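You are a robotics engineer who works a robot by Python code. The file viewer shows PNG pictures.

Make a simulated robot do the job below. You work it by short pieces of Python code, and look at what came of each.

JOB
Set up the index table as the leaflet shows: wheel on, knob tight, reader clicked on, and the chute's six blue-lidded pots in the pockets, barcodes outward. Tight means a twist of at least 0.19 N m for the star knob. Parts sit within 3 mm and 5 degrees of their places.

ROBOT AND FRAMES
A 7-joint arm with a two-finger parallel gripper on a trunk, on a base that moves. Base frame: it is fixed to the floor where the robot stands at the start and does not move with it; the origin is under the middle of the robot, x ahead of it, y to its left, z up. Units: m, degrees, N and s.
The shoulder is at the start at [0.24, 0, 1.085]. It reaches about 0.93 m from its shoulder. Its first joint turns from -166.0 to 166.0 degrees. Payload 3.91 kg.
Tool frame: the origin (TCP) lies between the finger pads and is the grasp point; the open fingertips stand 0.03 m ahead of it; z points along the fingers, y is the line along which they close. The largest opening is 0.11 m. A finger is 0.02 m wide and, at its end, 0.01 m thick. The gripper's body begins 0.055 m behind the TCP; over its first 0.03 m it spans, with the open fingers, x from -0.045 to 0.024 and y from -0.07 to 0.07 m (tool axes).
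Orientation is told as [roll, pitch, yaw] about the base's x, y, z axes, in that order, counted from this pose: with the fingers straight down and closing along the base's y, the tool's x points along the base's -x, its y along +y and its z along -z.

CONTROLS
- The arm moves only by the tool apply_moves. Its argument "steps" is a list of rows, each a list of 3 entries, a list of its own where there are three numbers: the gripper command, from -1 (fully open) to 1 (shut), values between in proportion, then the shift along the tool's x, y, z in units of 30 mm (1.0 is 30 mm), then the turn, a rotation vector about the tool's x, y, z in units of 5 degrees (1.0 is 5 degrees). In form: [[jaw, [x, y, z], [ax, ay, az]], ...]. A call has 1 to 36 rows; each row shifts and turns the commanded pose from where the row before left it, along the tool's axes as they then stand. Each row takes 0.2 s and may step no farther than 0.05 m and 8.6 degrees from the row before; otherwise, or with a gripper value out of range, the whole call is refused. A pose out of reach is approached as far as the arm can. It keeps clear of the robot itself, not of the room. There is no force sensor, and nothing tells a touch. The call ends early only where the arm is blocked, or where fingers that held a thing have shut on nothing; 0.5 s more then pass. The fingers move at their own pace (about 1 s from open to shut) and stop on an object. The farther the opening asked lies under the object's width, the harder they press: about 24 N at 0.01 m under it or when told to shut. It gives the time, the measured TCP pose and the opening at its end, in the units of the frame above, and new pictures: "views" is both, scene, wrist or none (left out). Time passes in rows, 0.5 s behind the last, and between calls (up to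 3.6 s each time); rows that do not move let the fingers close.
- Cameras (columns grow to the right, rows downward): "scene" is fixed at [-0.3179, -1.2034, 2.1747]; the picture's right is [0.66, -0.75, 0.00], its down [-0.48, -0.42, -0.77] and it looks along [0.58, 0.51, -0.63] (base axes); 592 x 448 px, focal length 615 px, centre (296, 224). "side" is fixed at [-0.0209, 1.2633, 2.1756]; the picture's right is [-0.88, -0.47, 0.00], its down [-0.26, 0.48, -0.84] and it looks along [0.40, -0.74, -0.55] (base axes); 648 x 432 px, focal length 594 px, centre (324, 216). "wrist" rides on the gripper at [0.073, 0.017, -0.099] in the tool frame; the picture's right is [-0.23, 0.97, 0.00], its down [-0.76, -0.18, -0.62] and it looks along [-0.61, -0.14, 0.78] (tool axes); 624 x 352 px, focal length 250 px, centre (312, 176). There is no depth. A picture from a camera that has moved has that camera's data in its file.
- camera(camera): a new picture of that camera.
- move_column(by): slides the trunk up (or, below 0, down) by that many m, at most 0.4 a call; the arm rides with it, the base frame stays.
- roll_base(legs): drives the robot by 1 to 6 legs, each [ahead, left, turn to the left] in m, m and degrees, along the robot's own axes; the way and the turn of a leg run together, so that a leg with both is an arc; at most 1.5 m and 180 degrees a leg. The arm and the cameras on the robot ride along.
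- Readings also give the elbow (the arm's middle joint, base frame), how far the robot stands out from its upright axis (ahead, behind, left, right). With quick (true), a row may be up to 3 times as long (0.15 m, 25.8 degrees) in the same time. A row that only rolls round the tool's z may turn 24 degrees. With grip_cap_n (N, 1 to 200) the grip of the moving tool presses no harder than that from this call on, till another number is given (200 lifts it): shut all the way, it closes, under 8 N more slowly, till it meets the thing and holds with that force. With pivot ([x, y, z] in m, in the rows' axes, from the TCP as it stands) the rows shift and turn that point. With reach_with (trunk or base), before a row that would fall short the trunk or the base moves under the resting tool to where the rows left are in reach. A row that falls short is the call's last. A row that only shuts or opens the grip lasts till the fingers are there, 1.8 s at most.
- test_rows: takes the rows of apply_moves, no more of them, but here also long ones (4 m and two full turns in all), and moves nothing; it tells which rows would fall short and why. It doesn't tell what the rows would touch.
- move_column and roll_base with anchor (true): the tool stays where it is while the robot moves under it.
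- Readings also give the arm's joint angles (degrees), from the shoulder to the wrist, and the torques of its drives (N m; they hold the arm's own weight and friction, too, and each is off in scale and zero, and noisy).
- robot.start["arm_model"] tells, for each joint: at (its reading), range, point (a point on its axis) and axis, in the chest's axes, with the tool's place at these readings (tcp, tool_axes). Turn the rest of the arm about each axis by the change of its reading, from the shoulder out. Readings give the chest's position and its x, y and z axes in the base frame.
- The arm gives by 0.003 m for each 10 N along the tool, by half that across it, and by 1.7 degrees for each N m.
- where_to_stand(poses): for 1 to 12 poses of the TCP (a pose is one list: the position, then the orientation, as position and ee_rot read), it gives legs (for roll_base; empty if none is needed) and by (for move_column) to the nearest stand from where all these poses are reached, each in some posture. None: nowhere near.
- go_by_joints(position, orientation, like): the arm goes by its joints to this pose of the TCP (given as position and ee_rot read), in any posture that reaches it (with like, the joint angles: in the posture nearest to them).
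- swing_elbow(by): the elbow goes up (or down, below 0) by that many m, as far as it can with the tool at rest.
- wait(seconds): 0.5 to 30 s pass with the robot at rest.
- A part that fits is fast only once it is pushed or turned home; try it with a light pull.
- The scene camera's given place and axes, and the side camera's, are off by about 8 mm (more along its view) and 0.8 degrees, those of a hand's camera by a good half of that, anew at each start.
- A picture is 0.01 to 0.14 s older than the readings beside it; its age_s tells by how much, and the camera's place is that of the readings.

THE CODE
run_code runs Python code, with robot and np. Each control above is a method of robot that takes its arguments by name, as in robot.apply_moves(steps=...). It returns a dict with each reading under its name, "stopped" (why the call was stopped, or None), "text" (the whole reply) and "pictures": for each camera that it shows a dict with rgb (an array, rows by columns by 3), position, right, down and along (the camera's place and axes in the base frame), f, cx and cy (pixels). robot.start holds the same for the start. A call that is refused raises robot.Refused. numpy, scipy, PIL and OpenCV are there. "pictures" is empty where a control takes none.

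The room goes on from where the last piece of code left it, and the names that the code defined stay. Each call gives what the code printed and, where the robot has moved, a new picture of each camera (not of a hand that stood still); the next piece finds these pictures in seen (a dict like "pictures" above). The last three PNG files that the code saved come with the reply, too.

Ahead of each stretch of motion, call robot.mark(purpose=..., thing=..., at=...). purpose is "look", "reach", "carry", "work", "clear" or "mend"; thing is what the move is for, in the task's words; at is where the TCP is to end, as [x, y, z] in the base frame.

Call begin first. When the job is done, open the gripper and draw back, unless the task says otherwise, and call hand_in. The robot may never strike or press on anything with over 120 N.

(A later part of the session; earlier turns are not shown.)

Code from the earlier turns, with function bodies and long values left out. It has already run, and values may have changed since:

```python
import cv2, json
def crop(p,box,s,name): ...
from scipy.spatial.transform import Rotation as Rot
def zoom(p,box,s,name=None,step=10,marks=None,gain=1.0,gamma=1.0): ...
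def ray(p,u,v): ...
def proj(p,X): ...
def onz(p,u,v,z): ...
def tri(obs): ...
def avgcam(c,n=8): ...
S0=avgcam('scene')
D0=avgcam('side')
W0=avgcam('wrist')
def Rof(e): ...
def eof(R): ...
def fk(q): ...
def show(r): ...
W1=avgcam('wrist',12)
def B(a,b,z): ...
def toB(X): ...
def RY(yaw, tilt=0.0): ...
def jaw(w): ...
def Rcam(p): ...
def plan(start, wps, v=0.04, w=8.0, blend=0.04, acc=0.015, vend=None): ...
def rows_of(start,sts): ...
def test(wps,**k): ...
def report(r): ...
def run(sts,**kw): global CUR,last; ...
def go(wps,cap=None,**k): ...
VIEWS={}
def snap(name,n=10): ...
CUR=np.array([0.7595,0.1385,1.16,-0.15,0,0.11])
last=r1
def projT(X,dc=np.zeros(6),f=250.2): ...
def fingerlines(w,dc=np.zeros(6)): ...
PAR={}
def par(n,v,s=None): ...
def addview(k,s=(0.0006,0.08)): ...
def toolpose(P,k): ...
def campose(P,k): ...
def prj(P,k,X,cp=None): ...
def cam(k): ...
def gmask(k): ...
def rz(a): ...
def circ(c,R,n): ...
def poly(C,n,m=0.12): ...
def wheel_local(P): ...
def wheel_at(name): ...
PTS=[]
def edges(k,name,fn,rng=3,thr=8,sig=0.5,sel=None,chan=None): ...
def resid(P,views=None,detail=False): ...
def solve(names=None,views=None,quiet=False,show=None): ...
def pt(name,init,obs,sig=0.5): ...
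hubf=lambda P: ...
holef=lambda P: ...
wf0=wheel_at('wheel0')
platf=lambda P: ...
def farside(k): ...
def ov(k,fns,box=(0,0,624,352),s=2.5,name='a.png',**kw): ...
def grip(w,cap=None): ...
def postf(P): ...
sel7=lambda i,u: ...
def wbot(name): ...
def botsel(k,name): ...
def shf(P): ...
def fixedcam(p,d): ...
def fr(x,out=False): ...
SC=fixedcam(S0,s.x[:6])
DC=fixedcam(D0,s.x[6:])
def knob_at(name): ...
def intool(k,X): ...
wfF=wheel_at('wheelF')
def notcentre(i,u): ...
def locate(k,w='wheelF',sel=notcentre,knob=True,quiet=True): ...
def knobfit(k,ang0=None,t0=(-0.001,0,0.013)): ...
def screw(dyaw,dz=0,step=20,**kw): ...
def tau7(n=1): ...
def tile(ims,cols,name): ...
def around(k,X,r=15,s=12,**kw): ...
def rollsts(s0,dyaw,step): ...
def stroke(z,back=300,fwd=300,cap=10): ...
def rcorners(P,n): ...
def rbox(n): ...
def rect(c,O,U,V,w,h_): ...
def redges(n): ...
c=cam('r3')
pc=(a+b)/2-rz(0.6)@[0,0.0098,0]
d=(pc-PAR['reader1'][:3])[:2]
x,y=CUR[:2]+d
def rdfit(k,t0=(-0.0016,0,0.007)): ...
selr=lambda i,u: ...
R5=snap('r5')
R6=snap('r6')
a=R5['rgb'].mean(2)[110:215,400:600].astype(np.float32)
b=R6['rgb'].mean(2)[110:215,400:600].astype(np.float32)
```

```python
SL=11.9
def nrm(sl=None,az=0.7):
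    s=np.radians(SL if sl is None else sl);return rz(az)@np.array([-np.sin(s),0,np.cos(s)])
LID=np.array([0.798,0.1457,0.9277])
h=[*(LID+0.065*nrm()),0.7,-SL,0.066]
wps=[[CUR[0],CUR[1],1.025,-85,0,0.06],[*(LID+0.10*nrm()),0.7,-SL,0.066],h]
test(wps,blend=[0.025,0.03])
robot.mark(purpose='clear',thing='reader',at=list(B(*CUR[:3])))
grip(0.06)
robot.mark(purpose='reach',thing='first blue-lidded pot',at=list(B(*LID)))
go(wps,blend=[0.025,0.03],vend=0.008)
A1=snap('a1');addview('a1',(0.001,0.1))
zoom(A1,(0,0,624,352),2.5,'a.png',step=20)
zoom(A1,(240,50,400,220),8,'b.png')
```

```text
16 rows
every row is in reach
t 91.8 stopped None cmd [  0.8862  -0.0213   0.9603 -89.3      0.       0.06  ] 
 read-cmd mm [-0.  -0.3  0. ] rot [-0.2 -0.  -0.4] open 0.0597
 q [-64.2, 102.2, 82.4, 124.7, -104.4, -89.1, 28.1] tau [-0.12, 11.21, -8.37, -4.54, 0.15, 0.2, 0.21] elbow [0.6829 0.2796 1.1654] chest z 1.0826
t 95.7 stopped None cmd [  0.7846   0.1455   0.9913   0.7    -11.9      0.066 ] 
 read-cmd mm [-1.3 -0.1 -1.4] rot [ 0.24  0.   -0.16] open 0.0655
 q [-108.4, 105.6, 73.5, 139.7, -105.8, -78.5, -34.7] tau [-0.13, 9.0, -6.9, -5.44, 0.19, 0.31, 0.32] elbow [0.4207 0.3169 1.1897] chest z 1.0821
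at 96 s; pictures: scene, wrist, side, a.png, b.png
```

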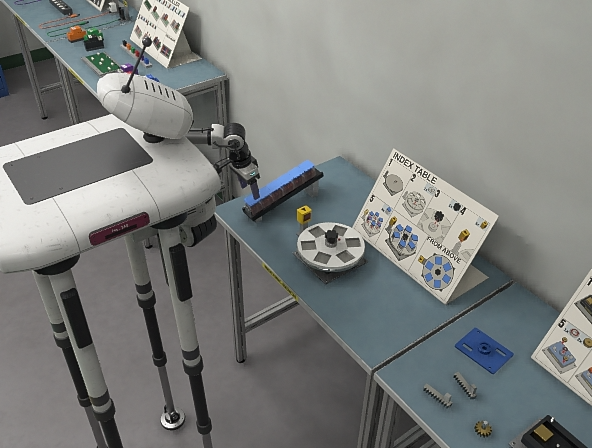

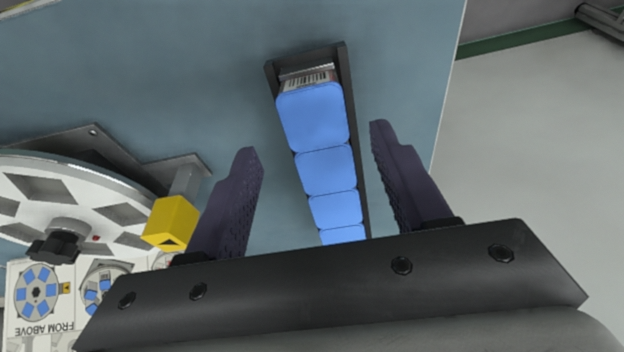

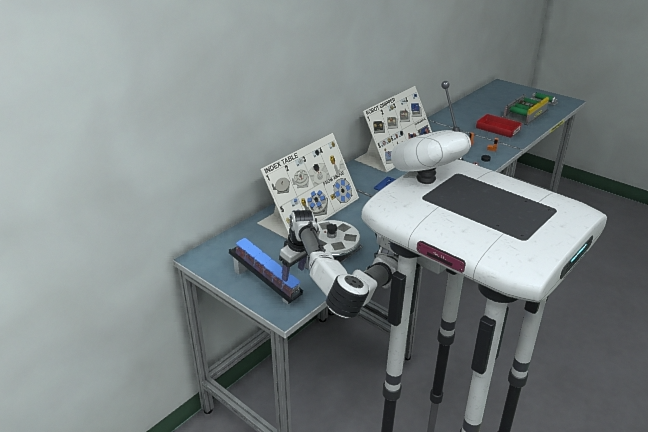

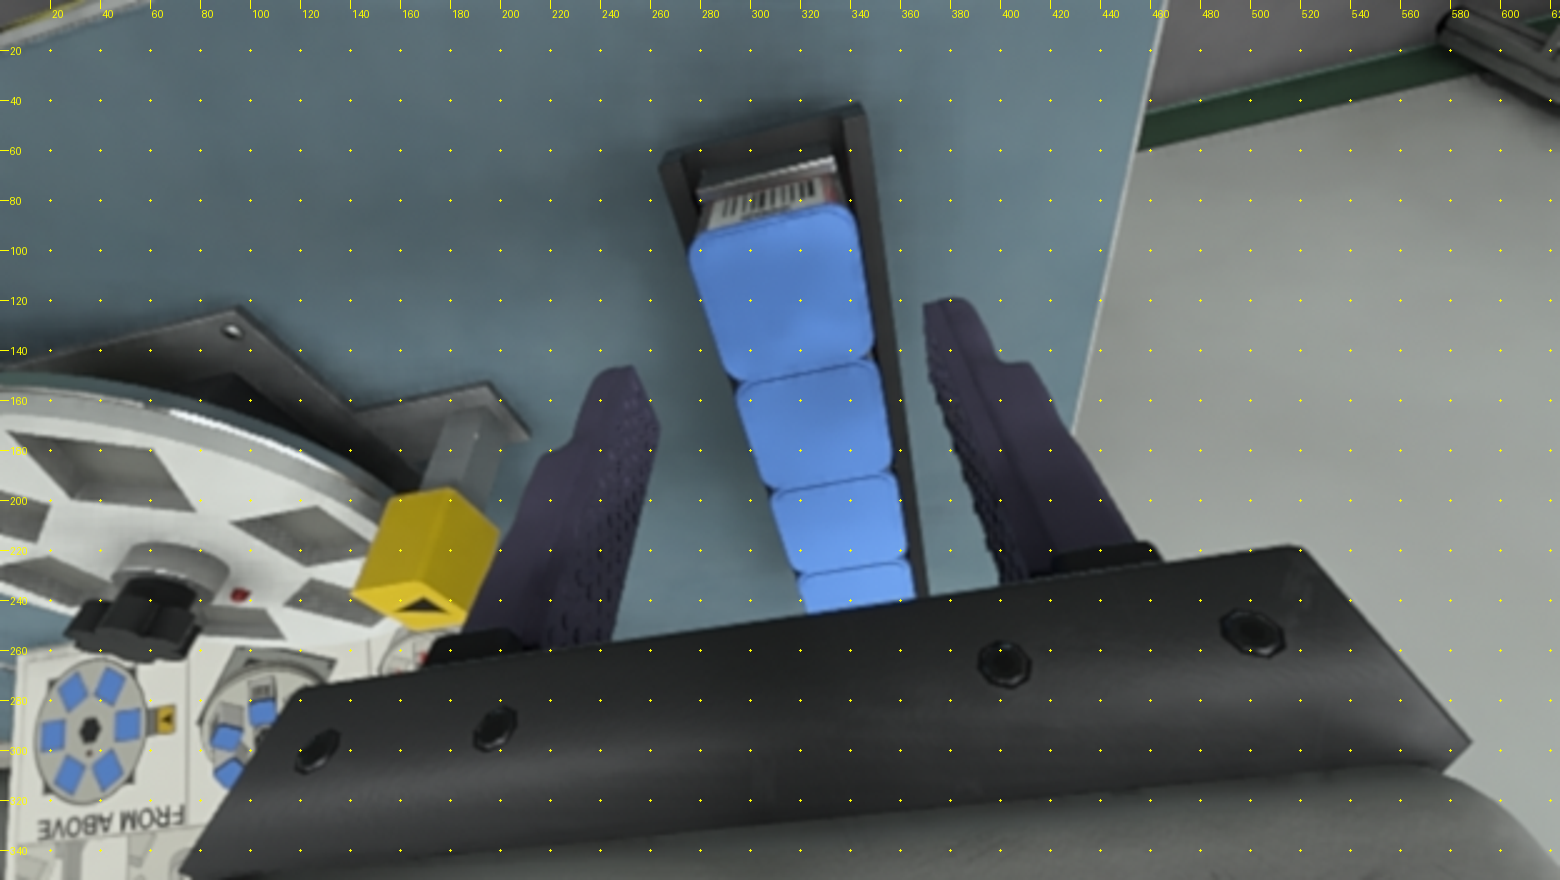

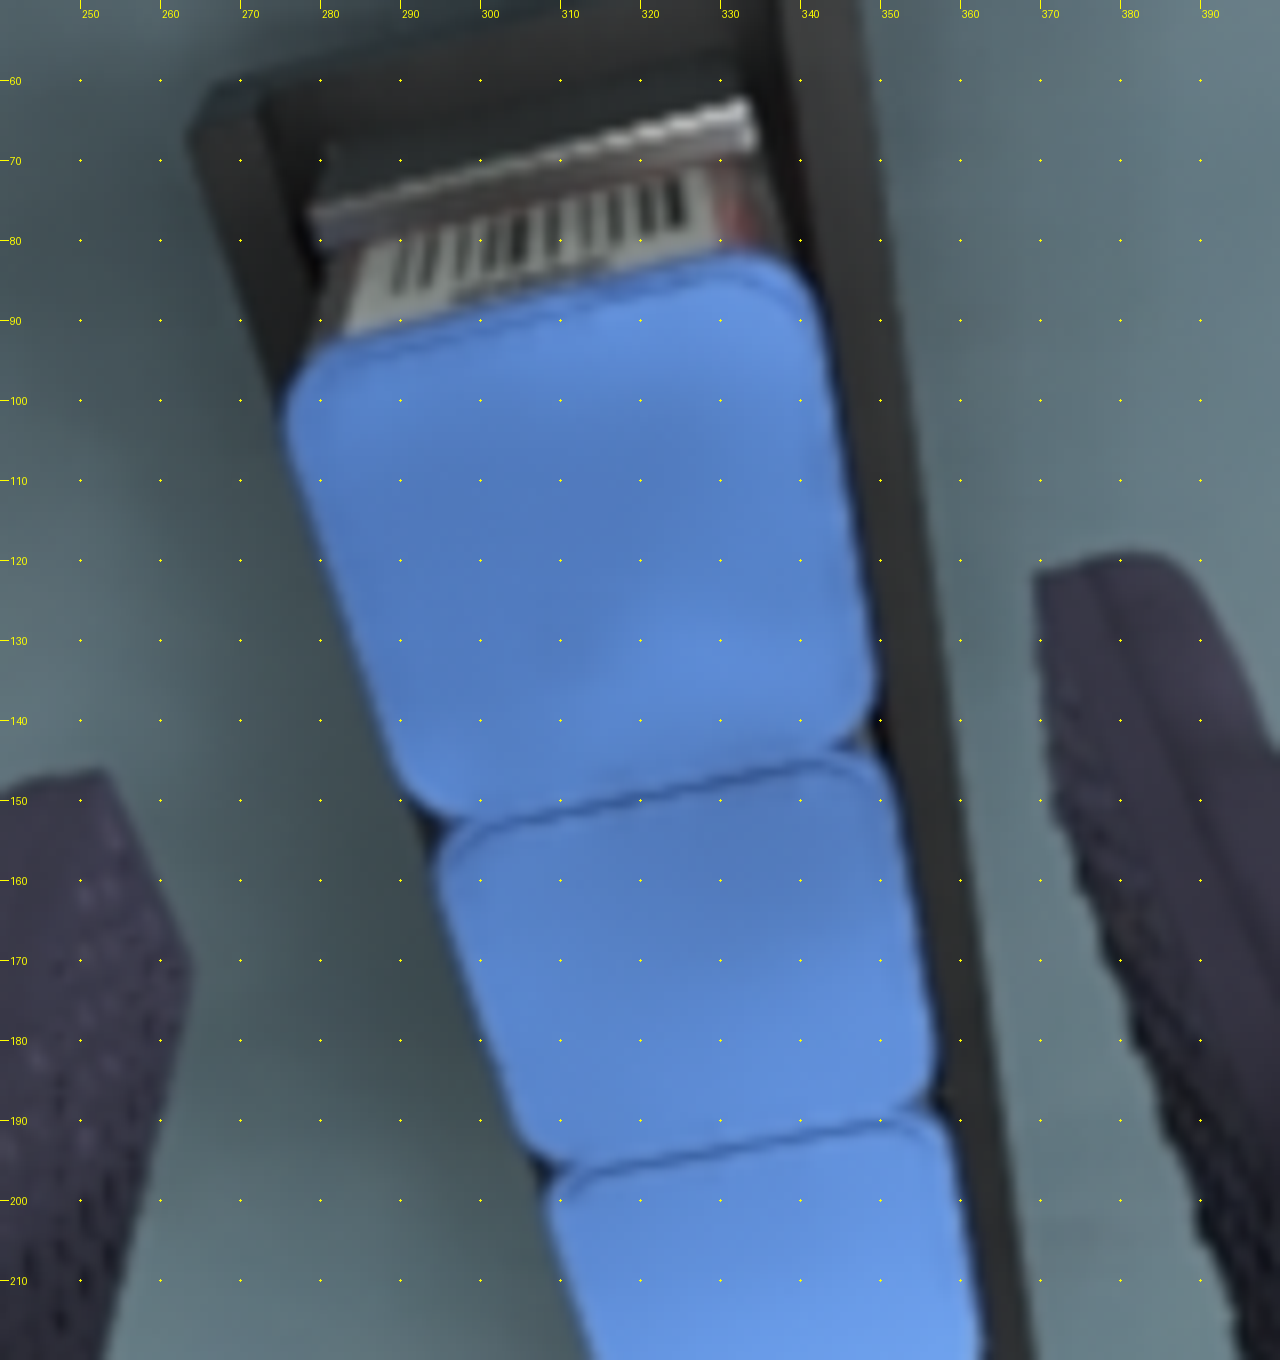

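```python
for rng in(3,1.5):
    edges('a1','wheelF',wfF,rng=rng,sel=lambda i,u:120<=i<288 and u[0]<138 and not(22<u[0]<95 and u[1]>212));solve(['v_a1'],views=['a1'],quiet=rng>2)
par('chute',[*LID,SL,0.7],[0.01,0.01,0.01,0.3,1]);par('lid',[0.0226,0.0212],0.003);par('lat',np.zeros(6),0.0007)
def Rch(P): c=P['chute'];return rz(c[4])@Rot.from_euler('y',-c[3],degrees=True).as_matrix()
def lidsf(P):
    hl,hw=P['lid'];Xs=[];Ts=[];M=Rch(P)
    x,t=poly([[-hl,-hw,0],[hl,-hw,0],[hl,hw,0],[-hl,hw,0]],7,0.22)
    for i in range(6):
        keep=np.r_[0:7,14:21] if 0<i<5 else (np.r_[0:7,14:28] if i==0 else np.r_[0:21])
        xx=x[keep].copy()
        if i==0: xx[14:,2]-=0.003
        Xs.append((xx+[2*hl*i,P['lat'][i],0])@M.T+P['chute'][:3]);Ts.append(t[keep]@M.T)
    return np.vstack(Xs),np.vstack(Ts)
def seam(P,i): return P['chute'][:3]+Rch(P)@[P['lid'][0]*(2*i+1),0,0]
for k,i,uv in[('a1',0,(321,149.3)),('a1',1,(332.3,193.3)),('w1',0,(327.7,105)),('w1',1,(334.3,137))]:
    PTS.append((k,'seam',(lambda P,i=i:seam(P,i)),uv,np.array([2,0.3])))
blue=lambda a:a[...,2]-a[...,0]
for rng in(4,2,1.5):
    for k in('a1','w1'): edges(k,'lids',lidsf,rng=rng,thr=5,chan=lambda a:a[...,2])
    solve(['chute','lid','lat'],views=['a1','w1'],quiet=rng>1.6)
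ov('a1',[lidsf],box=(240,50,400,250),s=6)
L1=PAR['chute'][:3]+Rch(PAR)@[0,PAR['lat'][0],0];print(L1,intool('a1',L1))
ca=cam('a1');c1=cam('w1')
for n,a,b in[('stopR',(278.3,76),(305.3,67.8)),('stopL',(333.7,62.3),(335,59.7)),('railR',(263,66),(297.5,65.3)),('railL',(346.5,45.5),(341.7,53.3))]:
    X,res=tri([(ca,*a),(c1,*b)]);print(n,Rch(PAR).T@(X-L1),res)
```

```text
v_a1 [-0.0014  0.0001 -0.0021  0.069   0.0035 -0.0203] +- [0.0005 0.0005 0.0005 0.0667 0.0673 0.0702]
{('a1', 'wheelF'): (88, 0.34), 'fing': (14, 0.65), 'axis': (2, 0.15), 'z1': (1, 0.11), 'posttop': (3, 0.07), 'wF': (4, 1.44), 'rw': (1, 0.9)}
chute [ 0.8002  0.1462  0.9219 11.8943  0.383 ] +- [0.0004 0.0004 0.0006 0.2534 0.1895]
lid [0.0236 0.023 ] +- [0.0001 0.0001]
lat [ 0.0001  0.0002  0.0003 -0.0003 -0.0002 -0.0001] +- [0.0004 0.0003 0.0003 0.0004 0.0004 0.0006]
{('w1', 'wheel0'): (248, 0.43), ('w1', 'plat'): (56, 0.47), ('a1', 'wheelF'): (88, 0.34), ('a1', 'lids'): (49, 0.64), ('w1', 'lids'): (78, 0.74), ('w1', 'hub', 0): (2, 1.05), ('w1', 'hole', 1): (2, 0.91), ('w1', 'sptop', 6): (2, 1.47), ('w1', 'pintop', 8): (2, 0.65), ('w1', 'posttop', 10): (2, 0.72), ('w1', 'knob', 17): (2, 0.76), ('w1', 'leafBL', 18): (2, 0.39), ('w1', 'rd', 24): (8, 0.91), ('a1', 'seam', 25): (2, 0.96), ('a1', 'seam', 26): (2, 0.49), ('w1', 'seam', 27): (2, 0.72), ('w1', 'seam', 28): (2, 1.71), 'fing': (14, 0.65), 'axis': (2, 0.15), 'z1': (1, 0.11), 'posttop': (3, 0.07), 'wF': (4, 1.44), 'rw': (1, 0.9)}
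[0.8002 0.1463 0.9219] [-0.0028  0.0005  0.0693]
stopR [-0.0277 -0.0213 -0.0303] [array([-0.54, -0.12]), array([0.28, 0.07])]
stopL [-0.0285  0.0208 -0.0274] [array([-0.44,  0.1 ]), array([ 0.23, -0.06])]
railR [-0.033  -0.0335 -0.047 ] [array([0.25, 0.09]), array([-0.13, -0.05])]
railL [-0.0337  0.0322 -0.0431] [array([-0.8 ,  0.31]), array([ 0.42, -0.17])]
at 96 s; pictures: a.png
```

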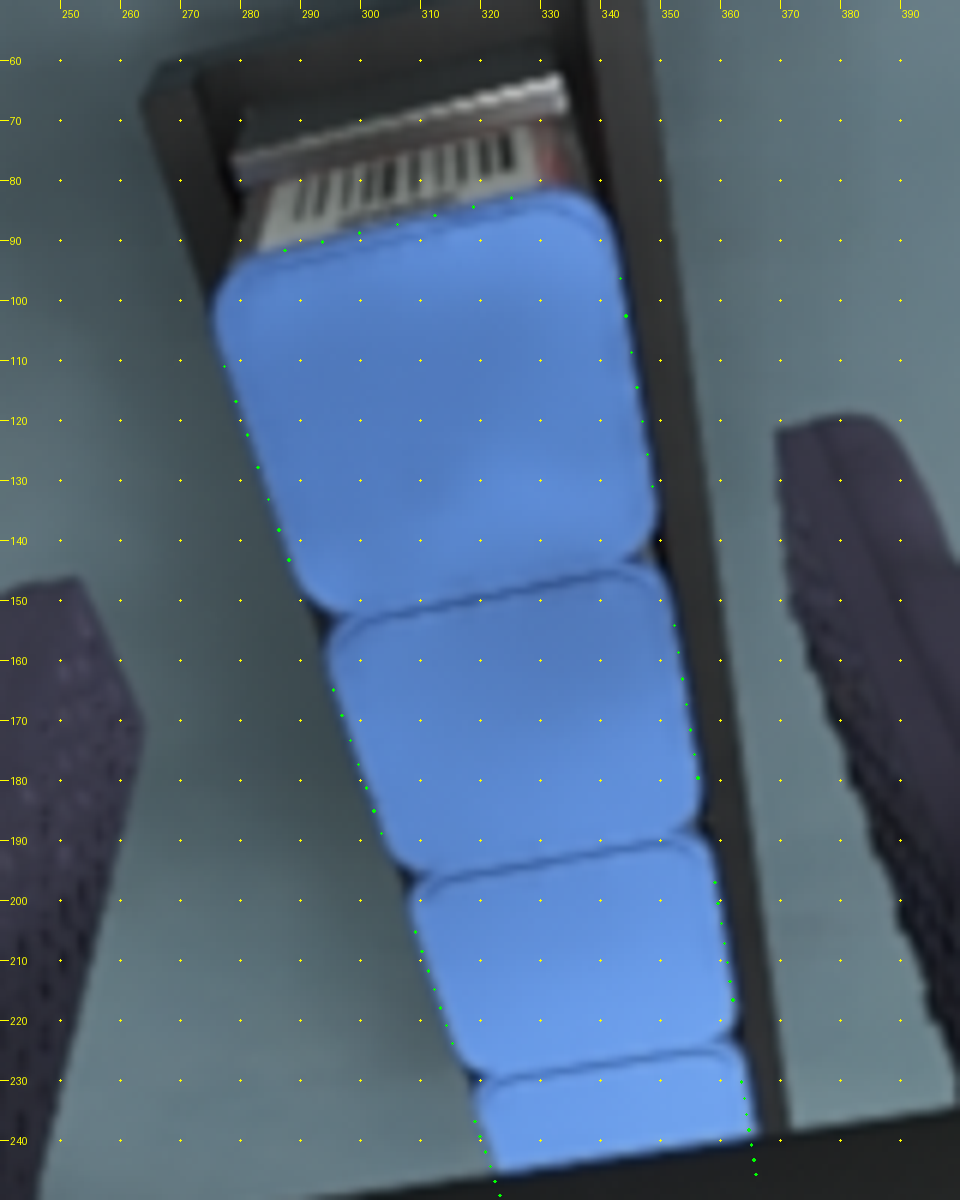

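```python
g=[*(L1+0.004*nrm()),0.6,-SL,0.066]
robot.mark(purpose='reach',thing='first blue-lidded pot',at=list(B(*g[:3])))
go([g],v=0.025,vend=0.006)
A2=snap('a2');addview('a2',(0.001,0.1))
for rng in(5,3,1.5):
    edges('a2','lids',lidsf,rng=rng,thr=5,chan=lambda a:a[...,2])
    solve(['chute','lid','lat','v_a1','v_a2'],views=['a1','w1','a2'],quiet=rng>1.6)
L1=PAR['chute'][:3]+Rch(PAR)@[0,PAR['lat'][0],0];print(L1,intool('a2',L1))
ov('a2',[lidsf,wfF],step=20)
ov('a2',[lidsf],box=(230,60,410,250),s=7,name='b.png')
```

```text
t 97.2 stopped None cmd [  0.7994   0.1463   0.9258   0.6    -11.9      0.066 ] 
 read-cmd mm [-1.1 -1.1 -0.9] rot [ 0.22  0.   -0.07] open 0.0655
 q [-104.4, 102.8, 85.5, 140.3, -94.3, -73.6, -37.9] tau [0.13, 9.23, -7.55, -3.53, 0.42, 0.45, 0.16] elbow [0.4447 0.3277 1.1635] chest z 1.0824
chute [ 0.7996  0.1455  0.9228 12.0183  0.6204] +- [0.0004 0.0004 0.0008 0.246  0.1753]
lid [0.0234 0.0228] +- [0.0001 0.0001]
lat [ 0.0002  0.0001  0.0002 -0.0001 -0.0002 -0.0001] +- [0.0004 0.0003 0.0003 0.0004 0.0004 0.0006]
v_a1 [-0.0012 -0.0008 -0.0027  0.0627 -0.0264  0.0208] +- [0.0003 0.0002 0.0003 0.062  0.0635 0.0484]
v_a2 [-0.0013 -0.0007 -0.0003 -0.0027 -0.0039 -0.0018] +- [0.0004 0.0002 0.0006 0.0993 0.0998 0.0962]
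{('w1', 'wheel0'): (248, 0.43), ('w1', 'plat'): (56, 0.47), ('a1', 'wheelF'): (88, 0.35), ('a1', 'lids'): (49, 0.42), ('w1', 'lids'): (78, 0.26), ('a2', 'lids'): (21, 1.35), ('w1', 'hub', 0): (2, 1.05), ('w1', 'hole', 1): (2, 0.91), ('w1', 'sptop', 6): (2, 1.47), ('w1', 'pintop', 8): (2, 0.65), ('w1', 'posttop', 10): (2, 0.72), ('w1', 'knob', 17): (2, 0.76), ('w1', 'leafBL', 18): (2, 0.39), ('w1', 'rd', 24): (8, 0.91), ('a1', 'seam', 25): (2, 0.64), ('a1', 'seam', 26): (2, 0.19), ('w1', 'seam', 27): (2, 0.08), ('w1', 'seam', 28): (2, 0.64), 'fing': (14, 0.65), 'axis': (2, 0.15), 'z1': (1, 0.11), 'posttop': (3, 0.07), 'wF': (4, 1.44), 'rw': (1, 0.9)}
[0.7996 0.1457 0.9228] [-0.0008  0.0001  0.003 ]
at 97 s; pictures: scene, wrist, side, a.png, b.png
```

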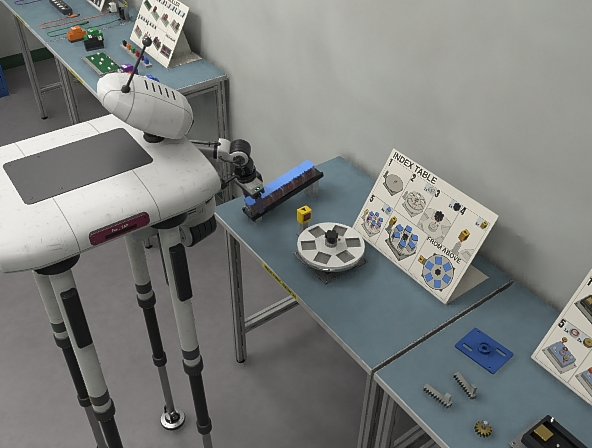

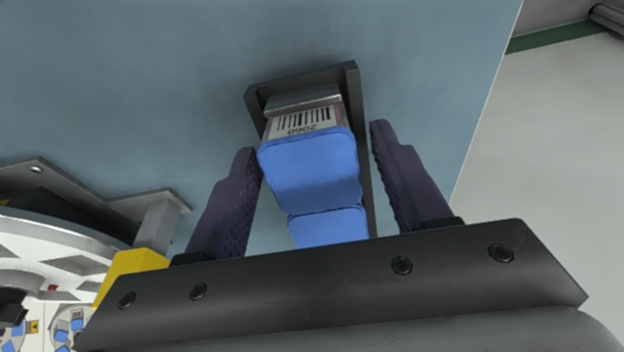

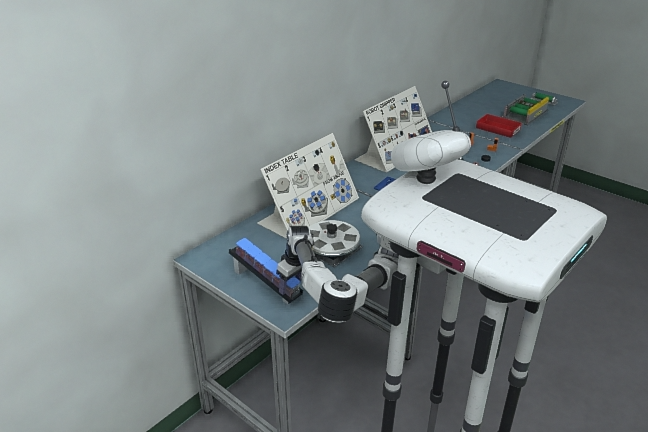

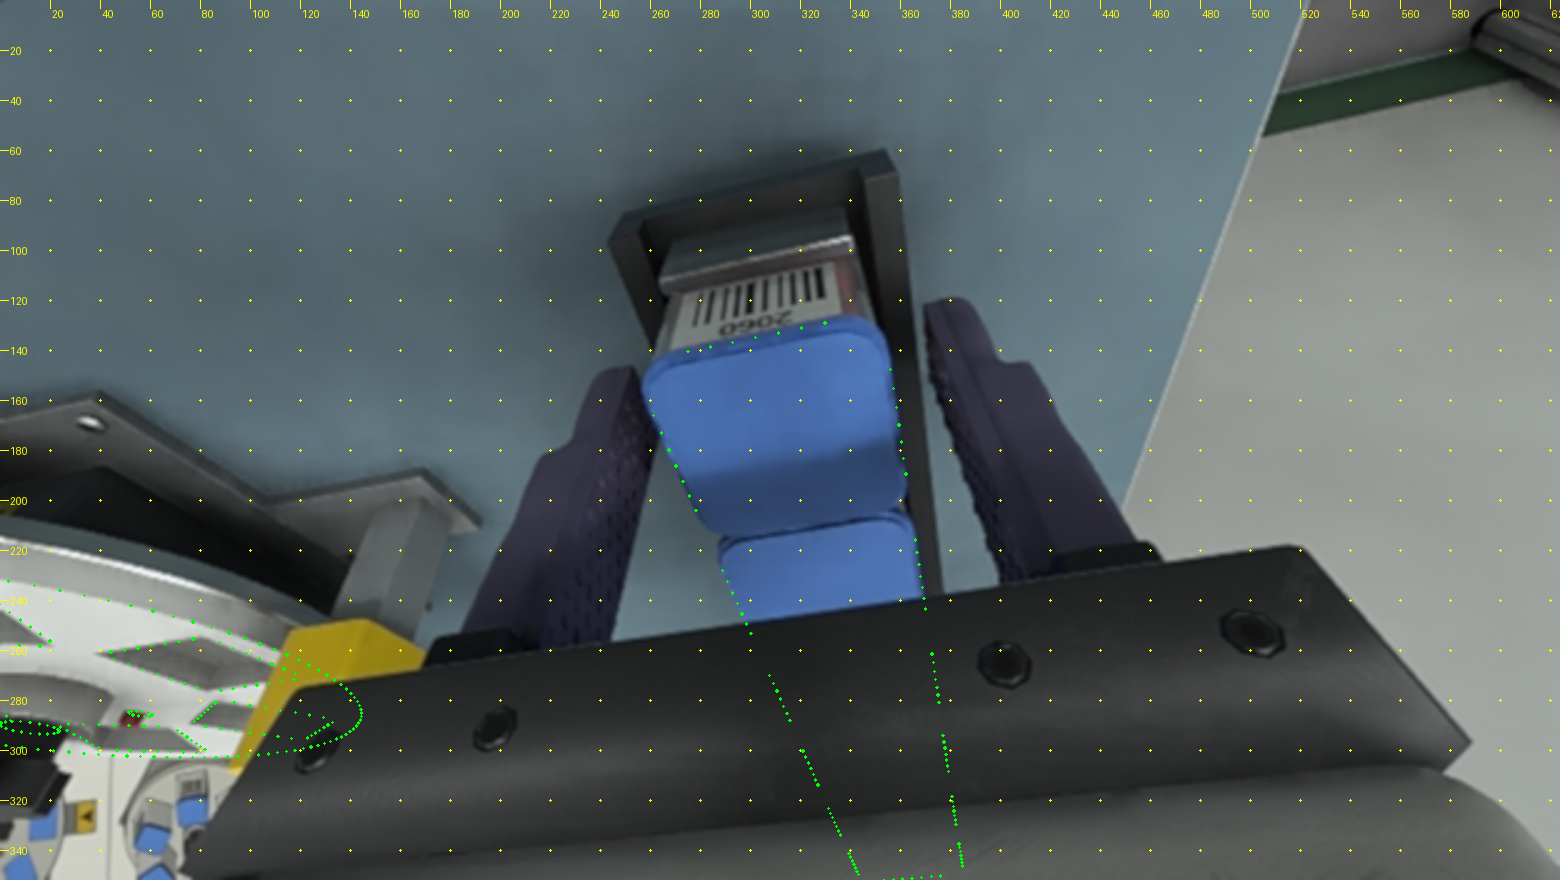

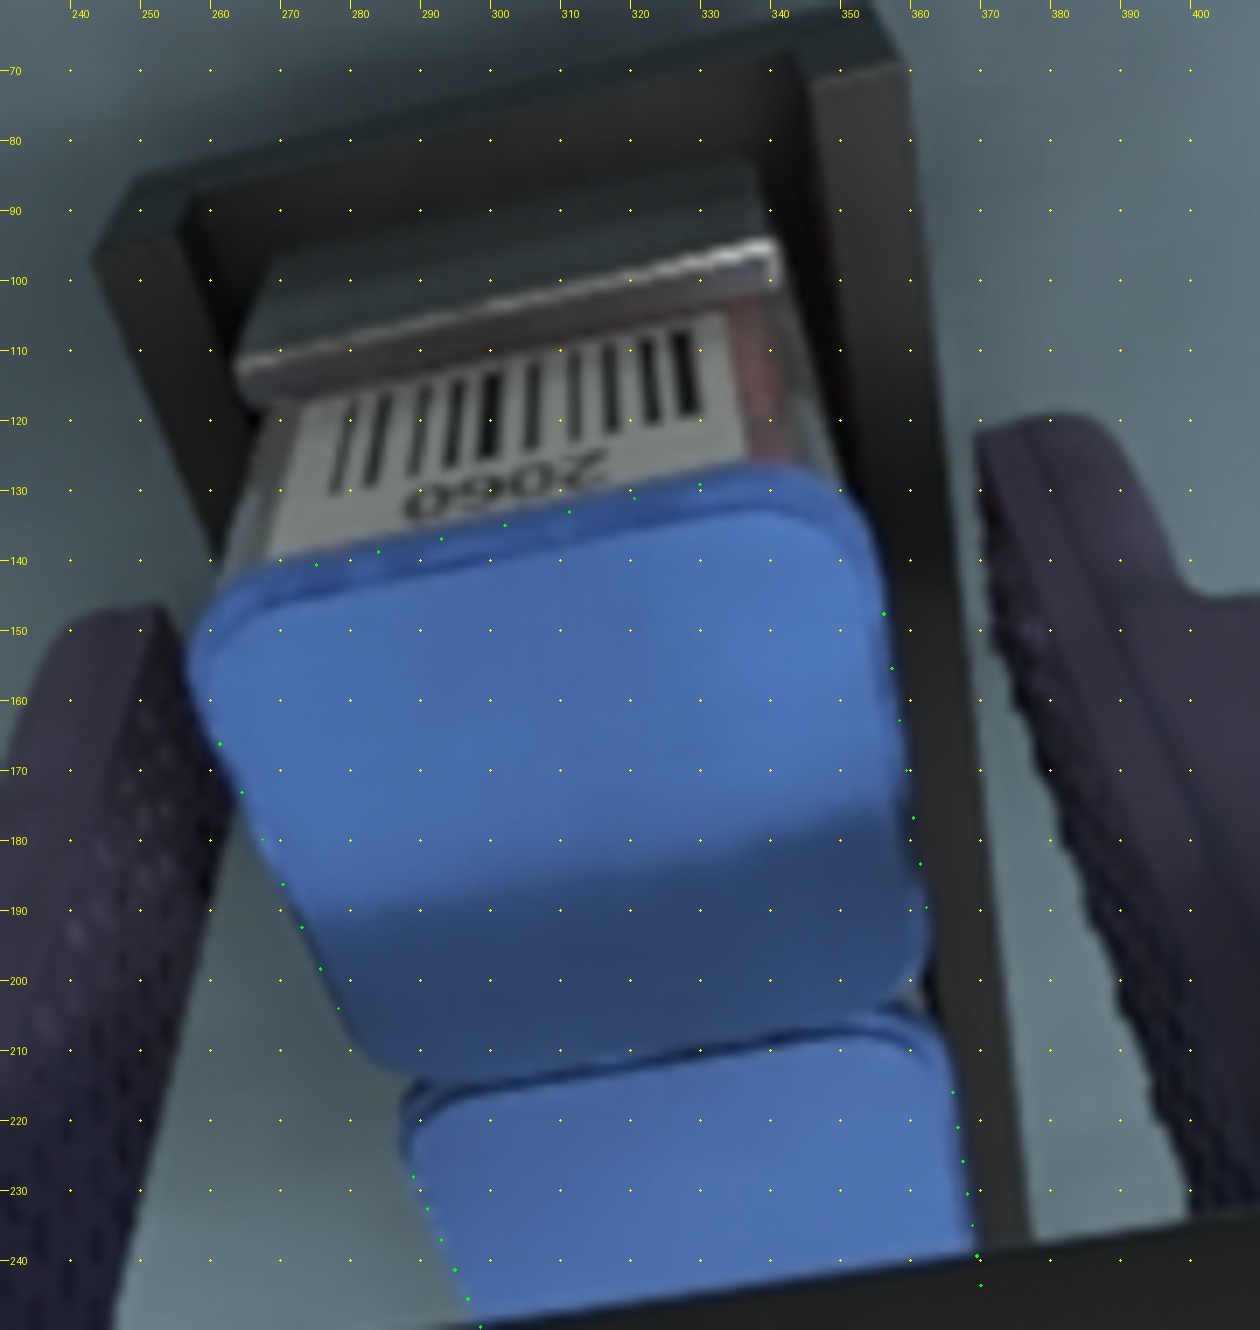

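```python
r=grip(0,cap=12)
A3=snap('a3');addview('a3',(0.001,0.1))
GR=CUR.copy()
RP=(PAR['wshape'][1]+PAR['wshape'][2])/2
def pocket(psi):
    w=PAR['wheelF'];a=np.radians(psi+180+w[3]);return w[:3]+RP*np.array([np.cos(a),np.sin(a),0]),psi+w[3]
def carry_wps(psi,zh=0.985):
    pk,yw=pocket(psi);p=CUR[:3]+0.115*nrm()
    return [[*p,0.6,-SL,0],[pk[0],pk[1],1.045,yw,0,0],[pk[0],pk[1],zh,yw,0,0]]
for psi in(90,-210,30,-150,-30,-90):
    print(psi,pocket(psi));test(carry_wps(psi),blend=[0.04,0.025],w=8.4)
```

```text
t 98.8 stopped None cmd [  0.7994   0.1463   0.9258   0.6    -11.9      0.    ] 
 read-cmd mm [-1.1 -1.1 -0.8] rot [ 0.22  0.   -0.07] open 0.0428
 q [-104.4, 102.8, 85.5, 140.3, -94.3, -73.6, -37.9] tau [-0.01, 9.08, -7.47, -3.88, 0.37, 0.3, 0.15] elbow [0.4478 0.3266 1.1628] chest z 1.0824
90 (array([ 0.8889, -0.2316,  0.9072]), np.float64(90.54608690782733))
17 rows
every row is in reach
-210 (array([ 0.949 , -0.1962,  0.9072]), np.float64(-209.45391309217266))
32 rows
every row is in reach
30 (array([ 0.8281, -0.1973,  0.9072]), np.float64(30.54608690782733))
15 rows
every row is in reach
-150 (array([ 0.9483, -0.1264,  0.9072]), np.float64(-149.45391309217266))
24 rows
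every row is in reach
-30 (array([ 0.8274, -0.1275,  0.9072]), np.float64(-29.45391309217267))
14 rows
every row is in reach
-90 (array([ 0.8875, -0.092 ,  0.9072]), np.float64(-89.45391309217267))
17 rows
every row is in reach
at 99 s; pictures: scene, wrist, side
```

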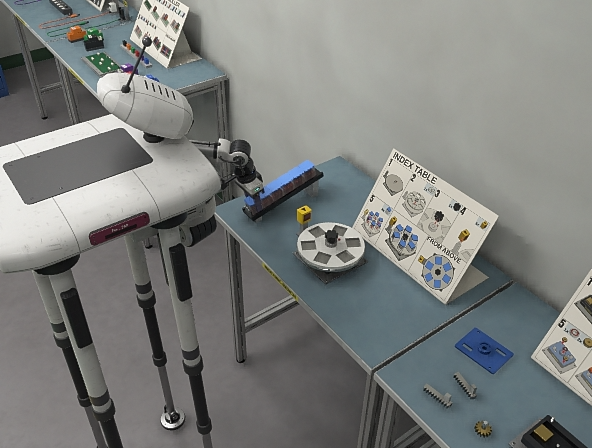

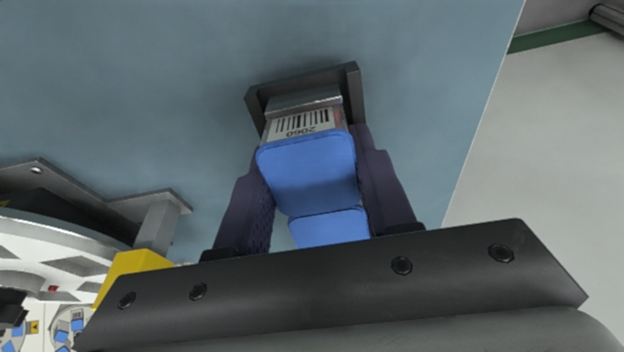

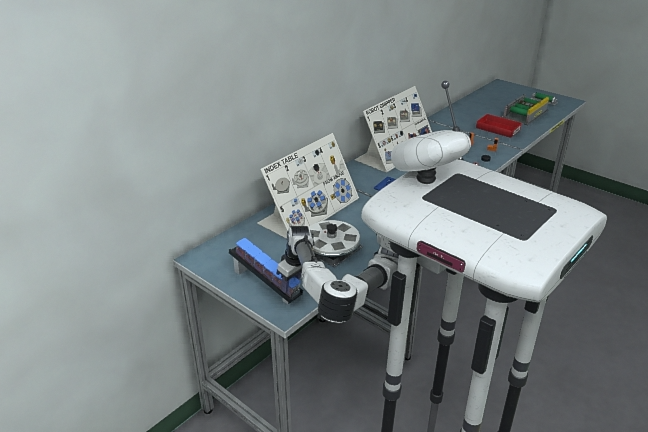

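```python
W0['cmd']=np.array([*toB([0.5,0.16,1.16]),12.8,0,0.11]);VIEWS['w0']=W0;addview('w0',(0.002,0.1))
for rng in(2.5,1.5):
    edges('w0','wheel0',wf0,rng=rng);solve(['v_w0'],views=['w0'],quiet=rng>2)
c0=cam('w0');ca=cam('a1');cb=cam('a2');c1=cam('w1')
for n,ob in [('stopR',[(c0,246.3,218),(cb,263.5,111.5)]),('stopL',[(c0,267.3,218),(cb,340.5,93.5)]),('stopbaseR',[(c0,248.7,212),(cb,269,96.5)]),('stopbaseL',[(c0,267.3,212),(cb,337.5,81.5)]),('railR',[(c0,242.5,212.3),(cb,243,96.5)]),('railL',[(c0,272.7,211.8),(cb,359.3,68.3)]),('floorR',[(c0,247,209.8),(cb,257,87.5)]),('seam',[(c0,256.5,245.3),(cb,324,211.3)]),('lidfront',[(c0,254,228),(cb,304,139.3)])]:
    X,res=tri(ob);print(n,np.round(1000*intool('a2',X),1),res)
```

```text
v_w0 [ 0.0016 -0.0007  0.0006  0.0019 -0.0045  0.0265] +- [0.0011 0.0012 0.0012 0.072  0.0729 0.0725]
{('w0', 'wheel0'): (213, 0.44), 'fing': (14, 0.65), 'axis': (2, 0.15), 'z1': (1, 0.11), 'posttop': (3, 0.07), 'wF': (4, 1.44), 'rw': (1, 0.9)}
stopR [ 31.4 -18.   21. ] [array([ 0.27, -0.02]), array([-1.09,  0.26])]
stopL [27.5 22.5 27.5] [array([-0.84, -0.66]), array([4.04, 2.22])]
stopbaseR [ 29.9 -18.7  44.8] [array([0.14, 0.  ]), array([-0.53,  0.07])]
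stopbaseL [28.5 21.1 46.1] [array([-0.16, -0.11]), array([0.69, 0.34])]
railR [ 36.4 -29.1  34.8] [array([ 0.03, -0.01]), array([-0.1 ,  0.04])]
railL [33.9 33.6 40. ] [array([-0.49, -0.42]), array([2.32, 1.42])]
floorR [ 36.6 -22.1  43.5] [array([-0.29,  0.03]), array([ 1.08, -0.26])]
seam [-28.6  -0.6   5.3] [array([ 0.23, -0.3 ]), array([-0.59,  1.21])]
lidfront [28.2  3.  -8.4] [array([-0.13, -0.07]), array([0.72, 0.25])]
at 99 s; pictures: none, as the robot has not moved
```

```python
for rng in(2.5,1.5):
    edges('a2','wheelF',wfF,rng=rng,sel=lambda i,u:120<=i<288 and u[0]<100 and u[1]<277)
pt('footA',[0.868,-0.008,0.853],{'w2':(465.3,28.3),'w7':(512.8,16.7),'r3':(286.5,69.3),'a1':(195.5,153),'a2':(169,187.7),'w1':(246.7,130.7)},0.6)
solve(['footA','v_a1','v_a2','chute','lid','lat'],views=['w2','w7','r3','a1','a2','w1'],show=['footA','v_a1','v_a2','chute','lid'])
print(intool('a2',PAR['chute'][:3]))
zoom(A3,(240,90,390,240),9,'a.png',gamma=0.7,marks=fingerlines(0.0428,PAR['cam']))
def boxlines(c,O,M,hl,hw,H,taper=0):
    top=np.array([[-hl,-hw,0],[hl,-hw,0],[hl,hw,0],[-hl,hw,0],[-hl,-hw,0]]);bot=top-np.sign(top)*taper-[0,0,H]
    L=[top,bot]+[np.array([top[i],bot[i]]) for i in range(4)]
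    return [proj(c,l@M.T+O) for l in L]
O=PAR['chute'][:3];M=Rch(PAR)
tile([zoom(S0,(236,185,276,228),18,gamma=0.7,step=5,marks=boxlines(SC,O,M,0.0234,0.0228,0.045)),zoom(D0,(270,268,310,311),18,gamma=0.7,step=5,marks=boxlines(DC,O,M,0.0234,0.0228,0.045))],2,'c.png')
cb=cam('a2')
for n,ob in [('railR',[(SC,251.7,218),(cb,243,96.5),(c1,297.5,65.3),(DC,303,290.3)]),('railL',[(SC,242,208.3),(cb,359.3,68.3),(c1,341.7,53.3)])]:
    X,res=tri(ob);print(n,np.round(1000*intool('a2',X),1),res)
```

```text
footA [ 0.867  -0.0069  0.8514] +- [0.0003 0.0003 0.0005]
v_a1 [-0.001  -0.0008 -0.0026  0.0722 -0.0219 -0.0032] +- [0.0003 0.0001 0.0003 0.0564 0.0631 0.0453]
v_a2 [-0.0007 -0.0007 -0.0006 -0.0046 -0.0618  0.1069] +- [0.0003 0.0002 0.0004 0.0773 0.0912 0.0668]
chute [ 0.7995  0.1455  0.9231 12.0316  0.6107] +- [0.0003 0.0004 0.0006 0.2434 0.1754]
lid [0.0234 0.0227] +- [0.0001 0.0001]
{('w1', 'wheel0'): (248, 0.43), ('w1', 'plat'): (56, 0.47), ('w2', 'wheel0'): (234, 0.33), ('w2', 'plat'): (113, 1.03), ('w7', 'wheel2'): (194, 0.57), ('w7', 'plat'): (29, 0.58), ('w7', 'post'): (20, 0.25), ('w2', 'post'): (20, 0.2), ('r3', 'wheelF'): (45, 0.45), ('r3', 'reader1'): (41, 0.92), ('a1', 'wheelF'): (88, 0.36), ('a1', 'lids'): (49, 0.42), ('w1', 'lids'): (78, 0.29), ('a2', 'lids'): (21, 1.5), ('a2', 'wheelF'): (23, 0.33), ('w1', 'hub', 0): (2, 1.05), ('w1', 'hole', 1): (2, 0.91), ('w2', 'hub', 2): (2, 0.58), ('w2', 'hole', 3): (2, 0.76), ('w1', 'sptop', 6): (2, 1.47), ('w2', 'sptop', 7): (2, 0.61), ('w1', 'pintop', 8): (2, 0.65), ('w2', 'pintop', 9): (2, 0.55), ('w1', 'posttop', 10): (2, 0.72), ('w2', 'posttop', 11): (2, 0.37), ('w2', 'sh', 14): (6, 0.45), ('w7', 'sh', 15): (6, 0.74), ('w1', 'knob', 17): (2, 0.76), ('w1', 'leafBL', 18): (2, 0.39), ('w2', 'leafBL', 19): (2, 0.39), ('w1',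 'rd', 24): (8, 0.91), ('a1', 'seam', 25): (2, 0.62), ('a1', 'seam', 26): (2, 0.18), ('w1', 'seam', 27): (2, 0.12), ('w1', 'seam', 28): (2, 0.59), ('w2', 'footA', 29): (2, 0.5), ('w7', 'footA', 30): (2, 0.79), ('r3', 'footA', 31): (2, 1.2), ('a1', 'footA', 32): (2, 1.48), ('a2', 'footA', 33): (2, 3.2), ('w1', 'footA', 34): (2, 0.9), 'fing': (14, 0.65), 'axis': (2, 0.15), 'z1': (1, 0.11), 'posttop': (3, 0.07), 'wF': (4, 1.44), 'rw': (1, 0.9)}
[-0.0003 -0.      0.0023]
railR [ 34.  -30.4  39.3] [array([ 0.44, -0.2 ]), array([1.14, 1.54]), array([ 0.24, -1.15]), array([0.36, 0.11])]
railL [33.9 32.5 39.9] [array([0.07, 0.1 ]), array([0.26, 2.08]), array([ 0.1 , -0.86])]
at 99 s; pictures: a.png, c.png
```

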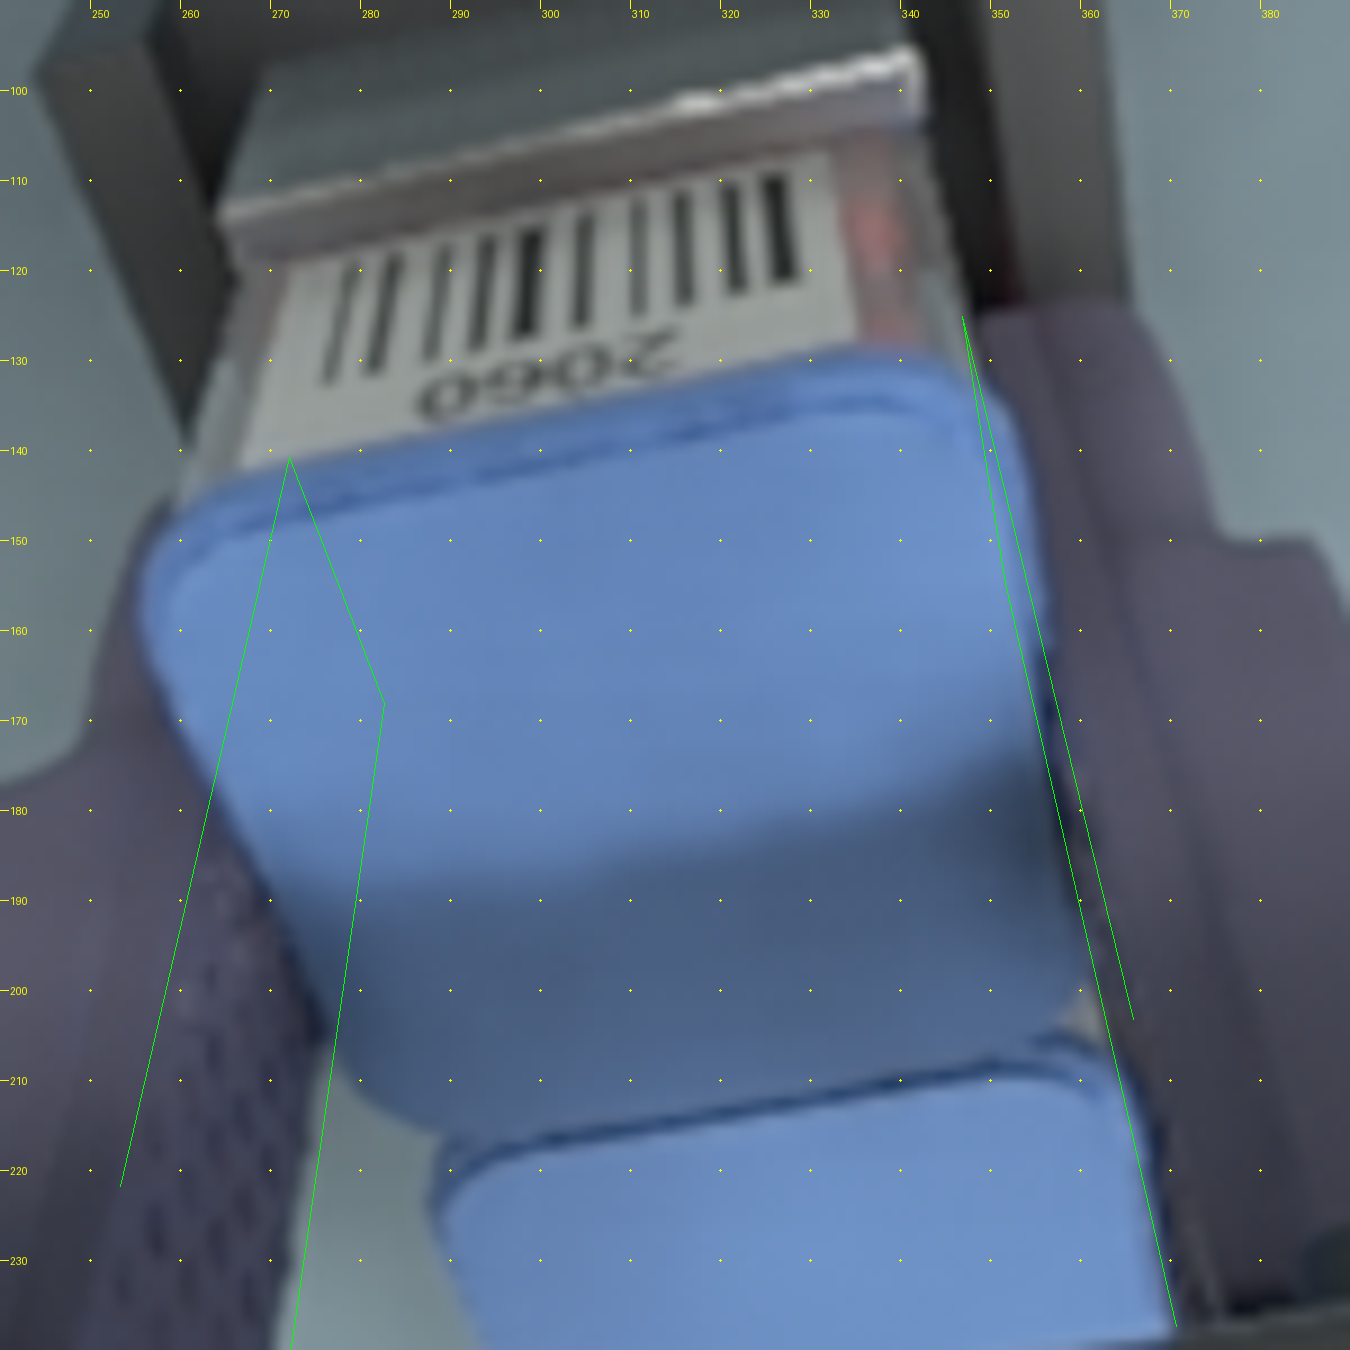

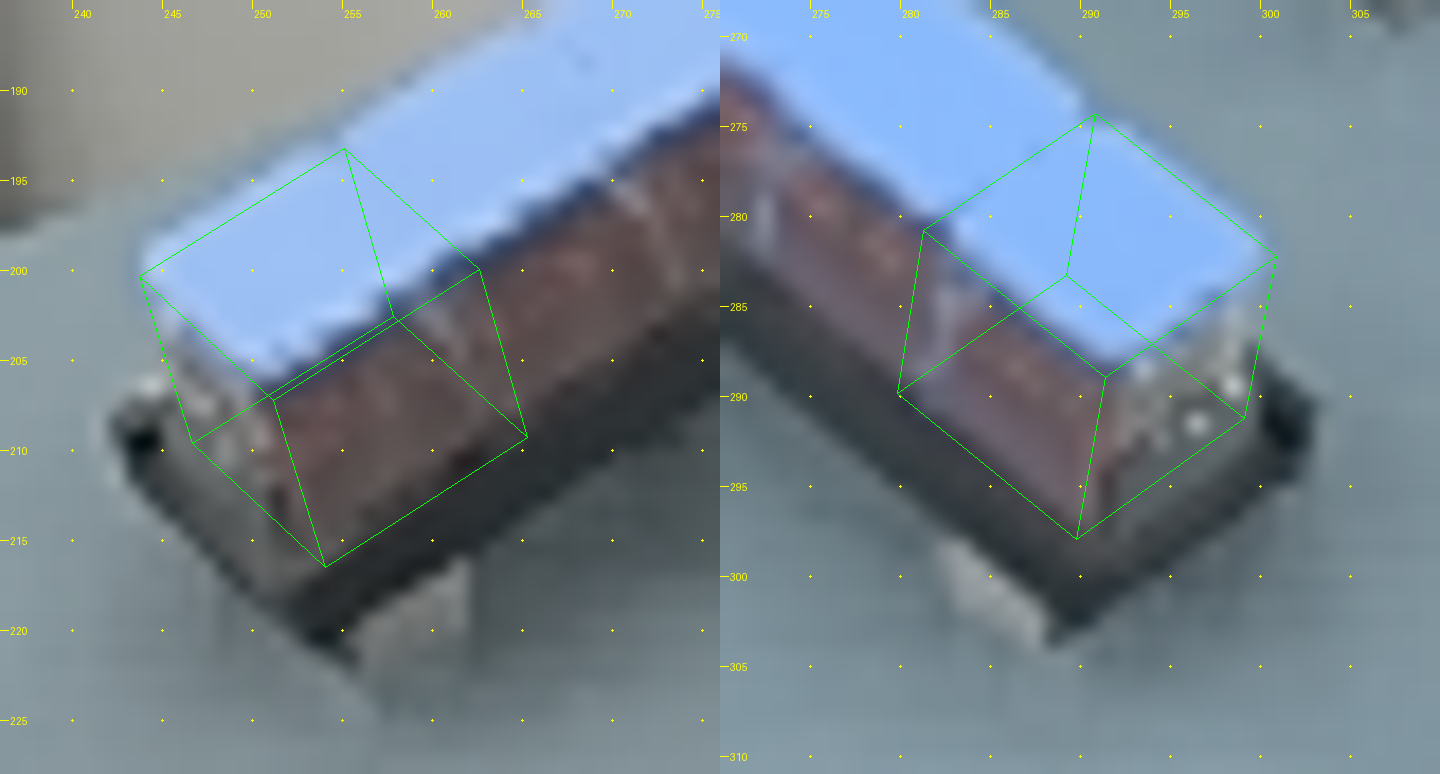

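```python
pk,yw=pocket(90)
robot.mark(purpose='carry',thing='first blue-lidded pot',at=list(B(pk[0],pk[1],0.945)))
go(carry_wps(90,0.967),blend=[0.04,0.03],w=8.4,acc=0.007,vend=0.006)
A4=snap('a4')
selp=lambda i,u:i<288 and not(248<u[0]<368 and 85<u[1]<260)
locate('a4',sel=selp)
ov('a4',[wfF],step=20)
ov('a4',[wfF],box=(230,60,400,230),s=8,name='b.png',gamma=0.8)
print(intool('a4',pk))
```

```text
t 103.3 stopped None cmd [ 0.8889 -0.2316  0.967  90.5461  0.      0.    ] 
 read-cmd mm [-0.8 -0.5 -0.2] rot [-0.    0.1  -0.35] open 0.0428
 q [-30.5, 111.0, 89.7, 113.8, -109.6, -81.9, -172.3] tau [-0.07, 11.55, -9.12, -5.01, 0.31, 0.33, 0.28] elbow [0.8084 0.1176 1.2139] chest z 1.0826
a4 hand-cmd [ 0.3 -0.9 -0.4] [ 0.   -0.21 -0.25] wheel in tool [-70.7   0.8  59.5] n 98 rms 0.78
[-0.0009  0.0005  0.0595]
at 103 s; pictures: scene, wrist, side, a.png, b.png
```

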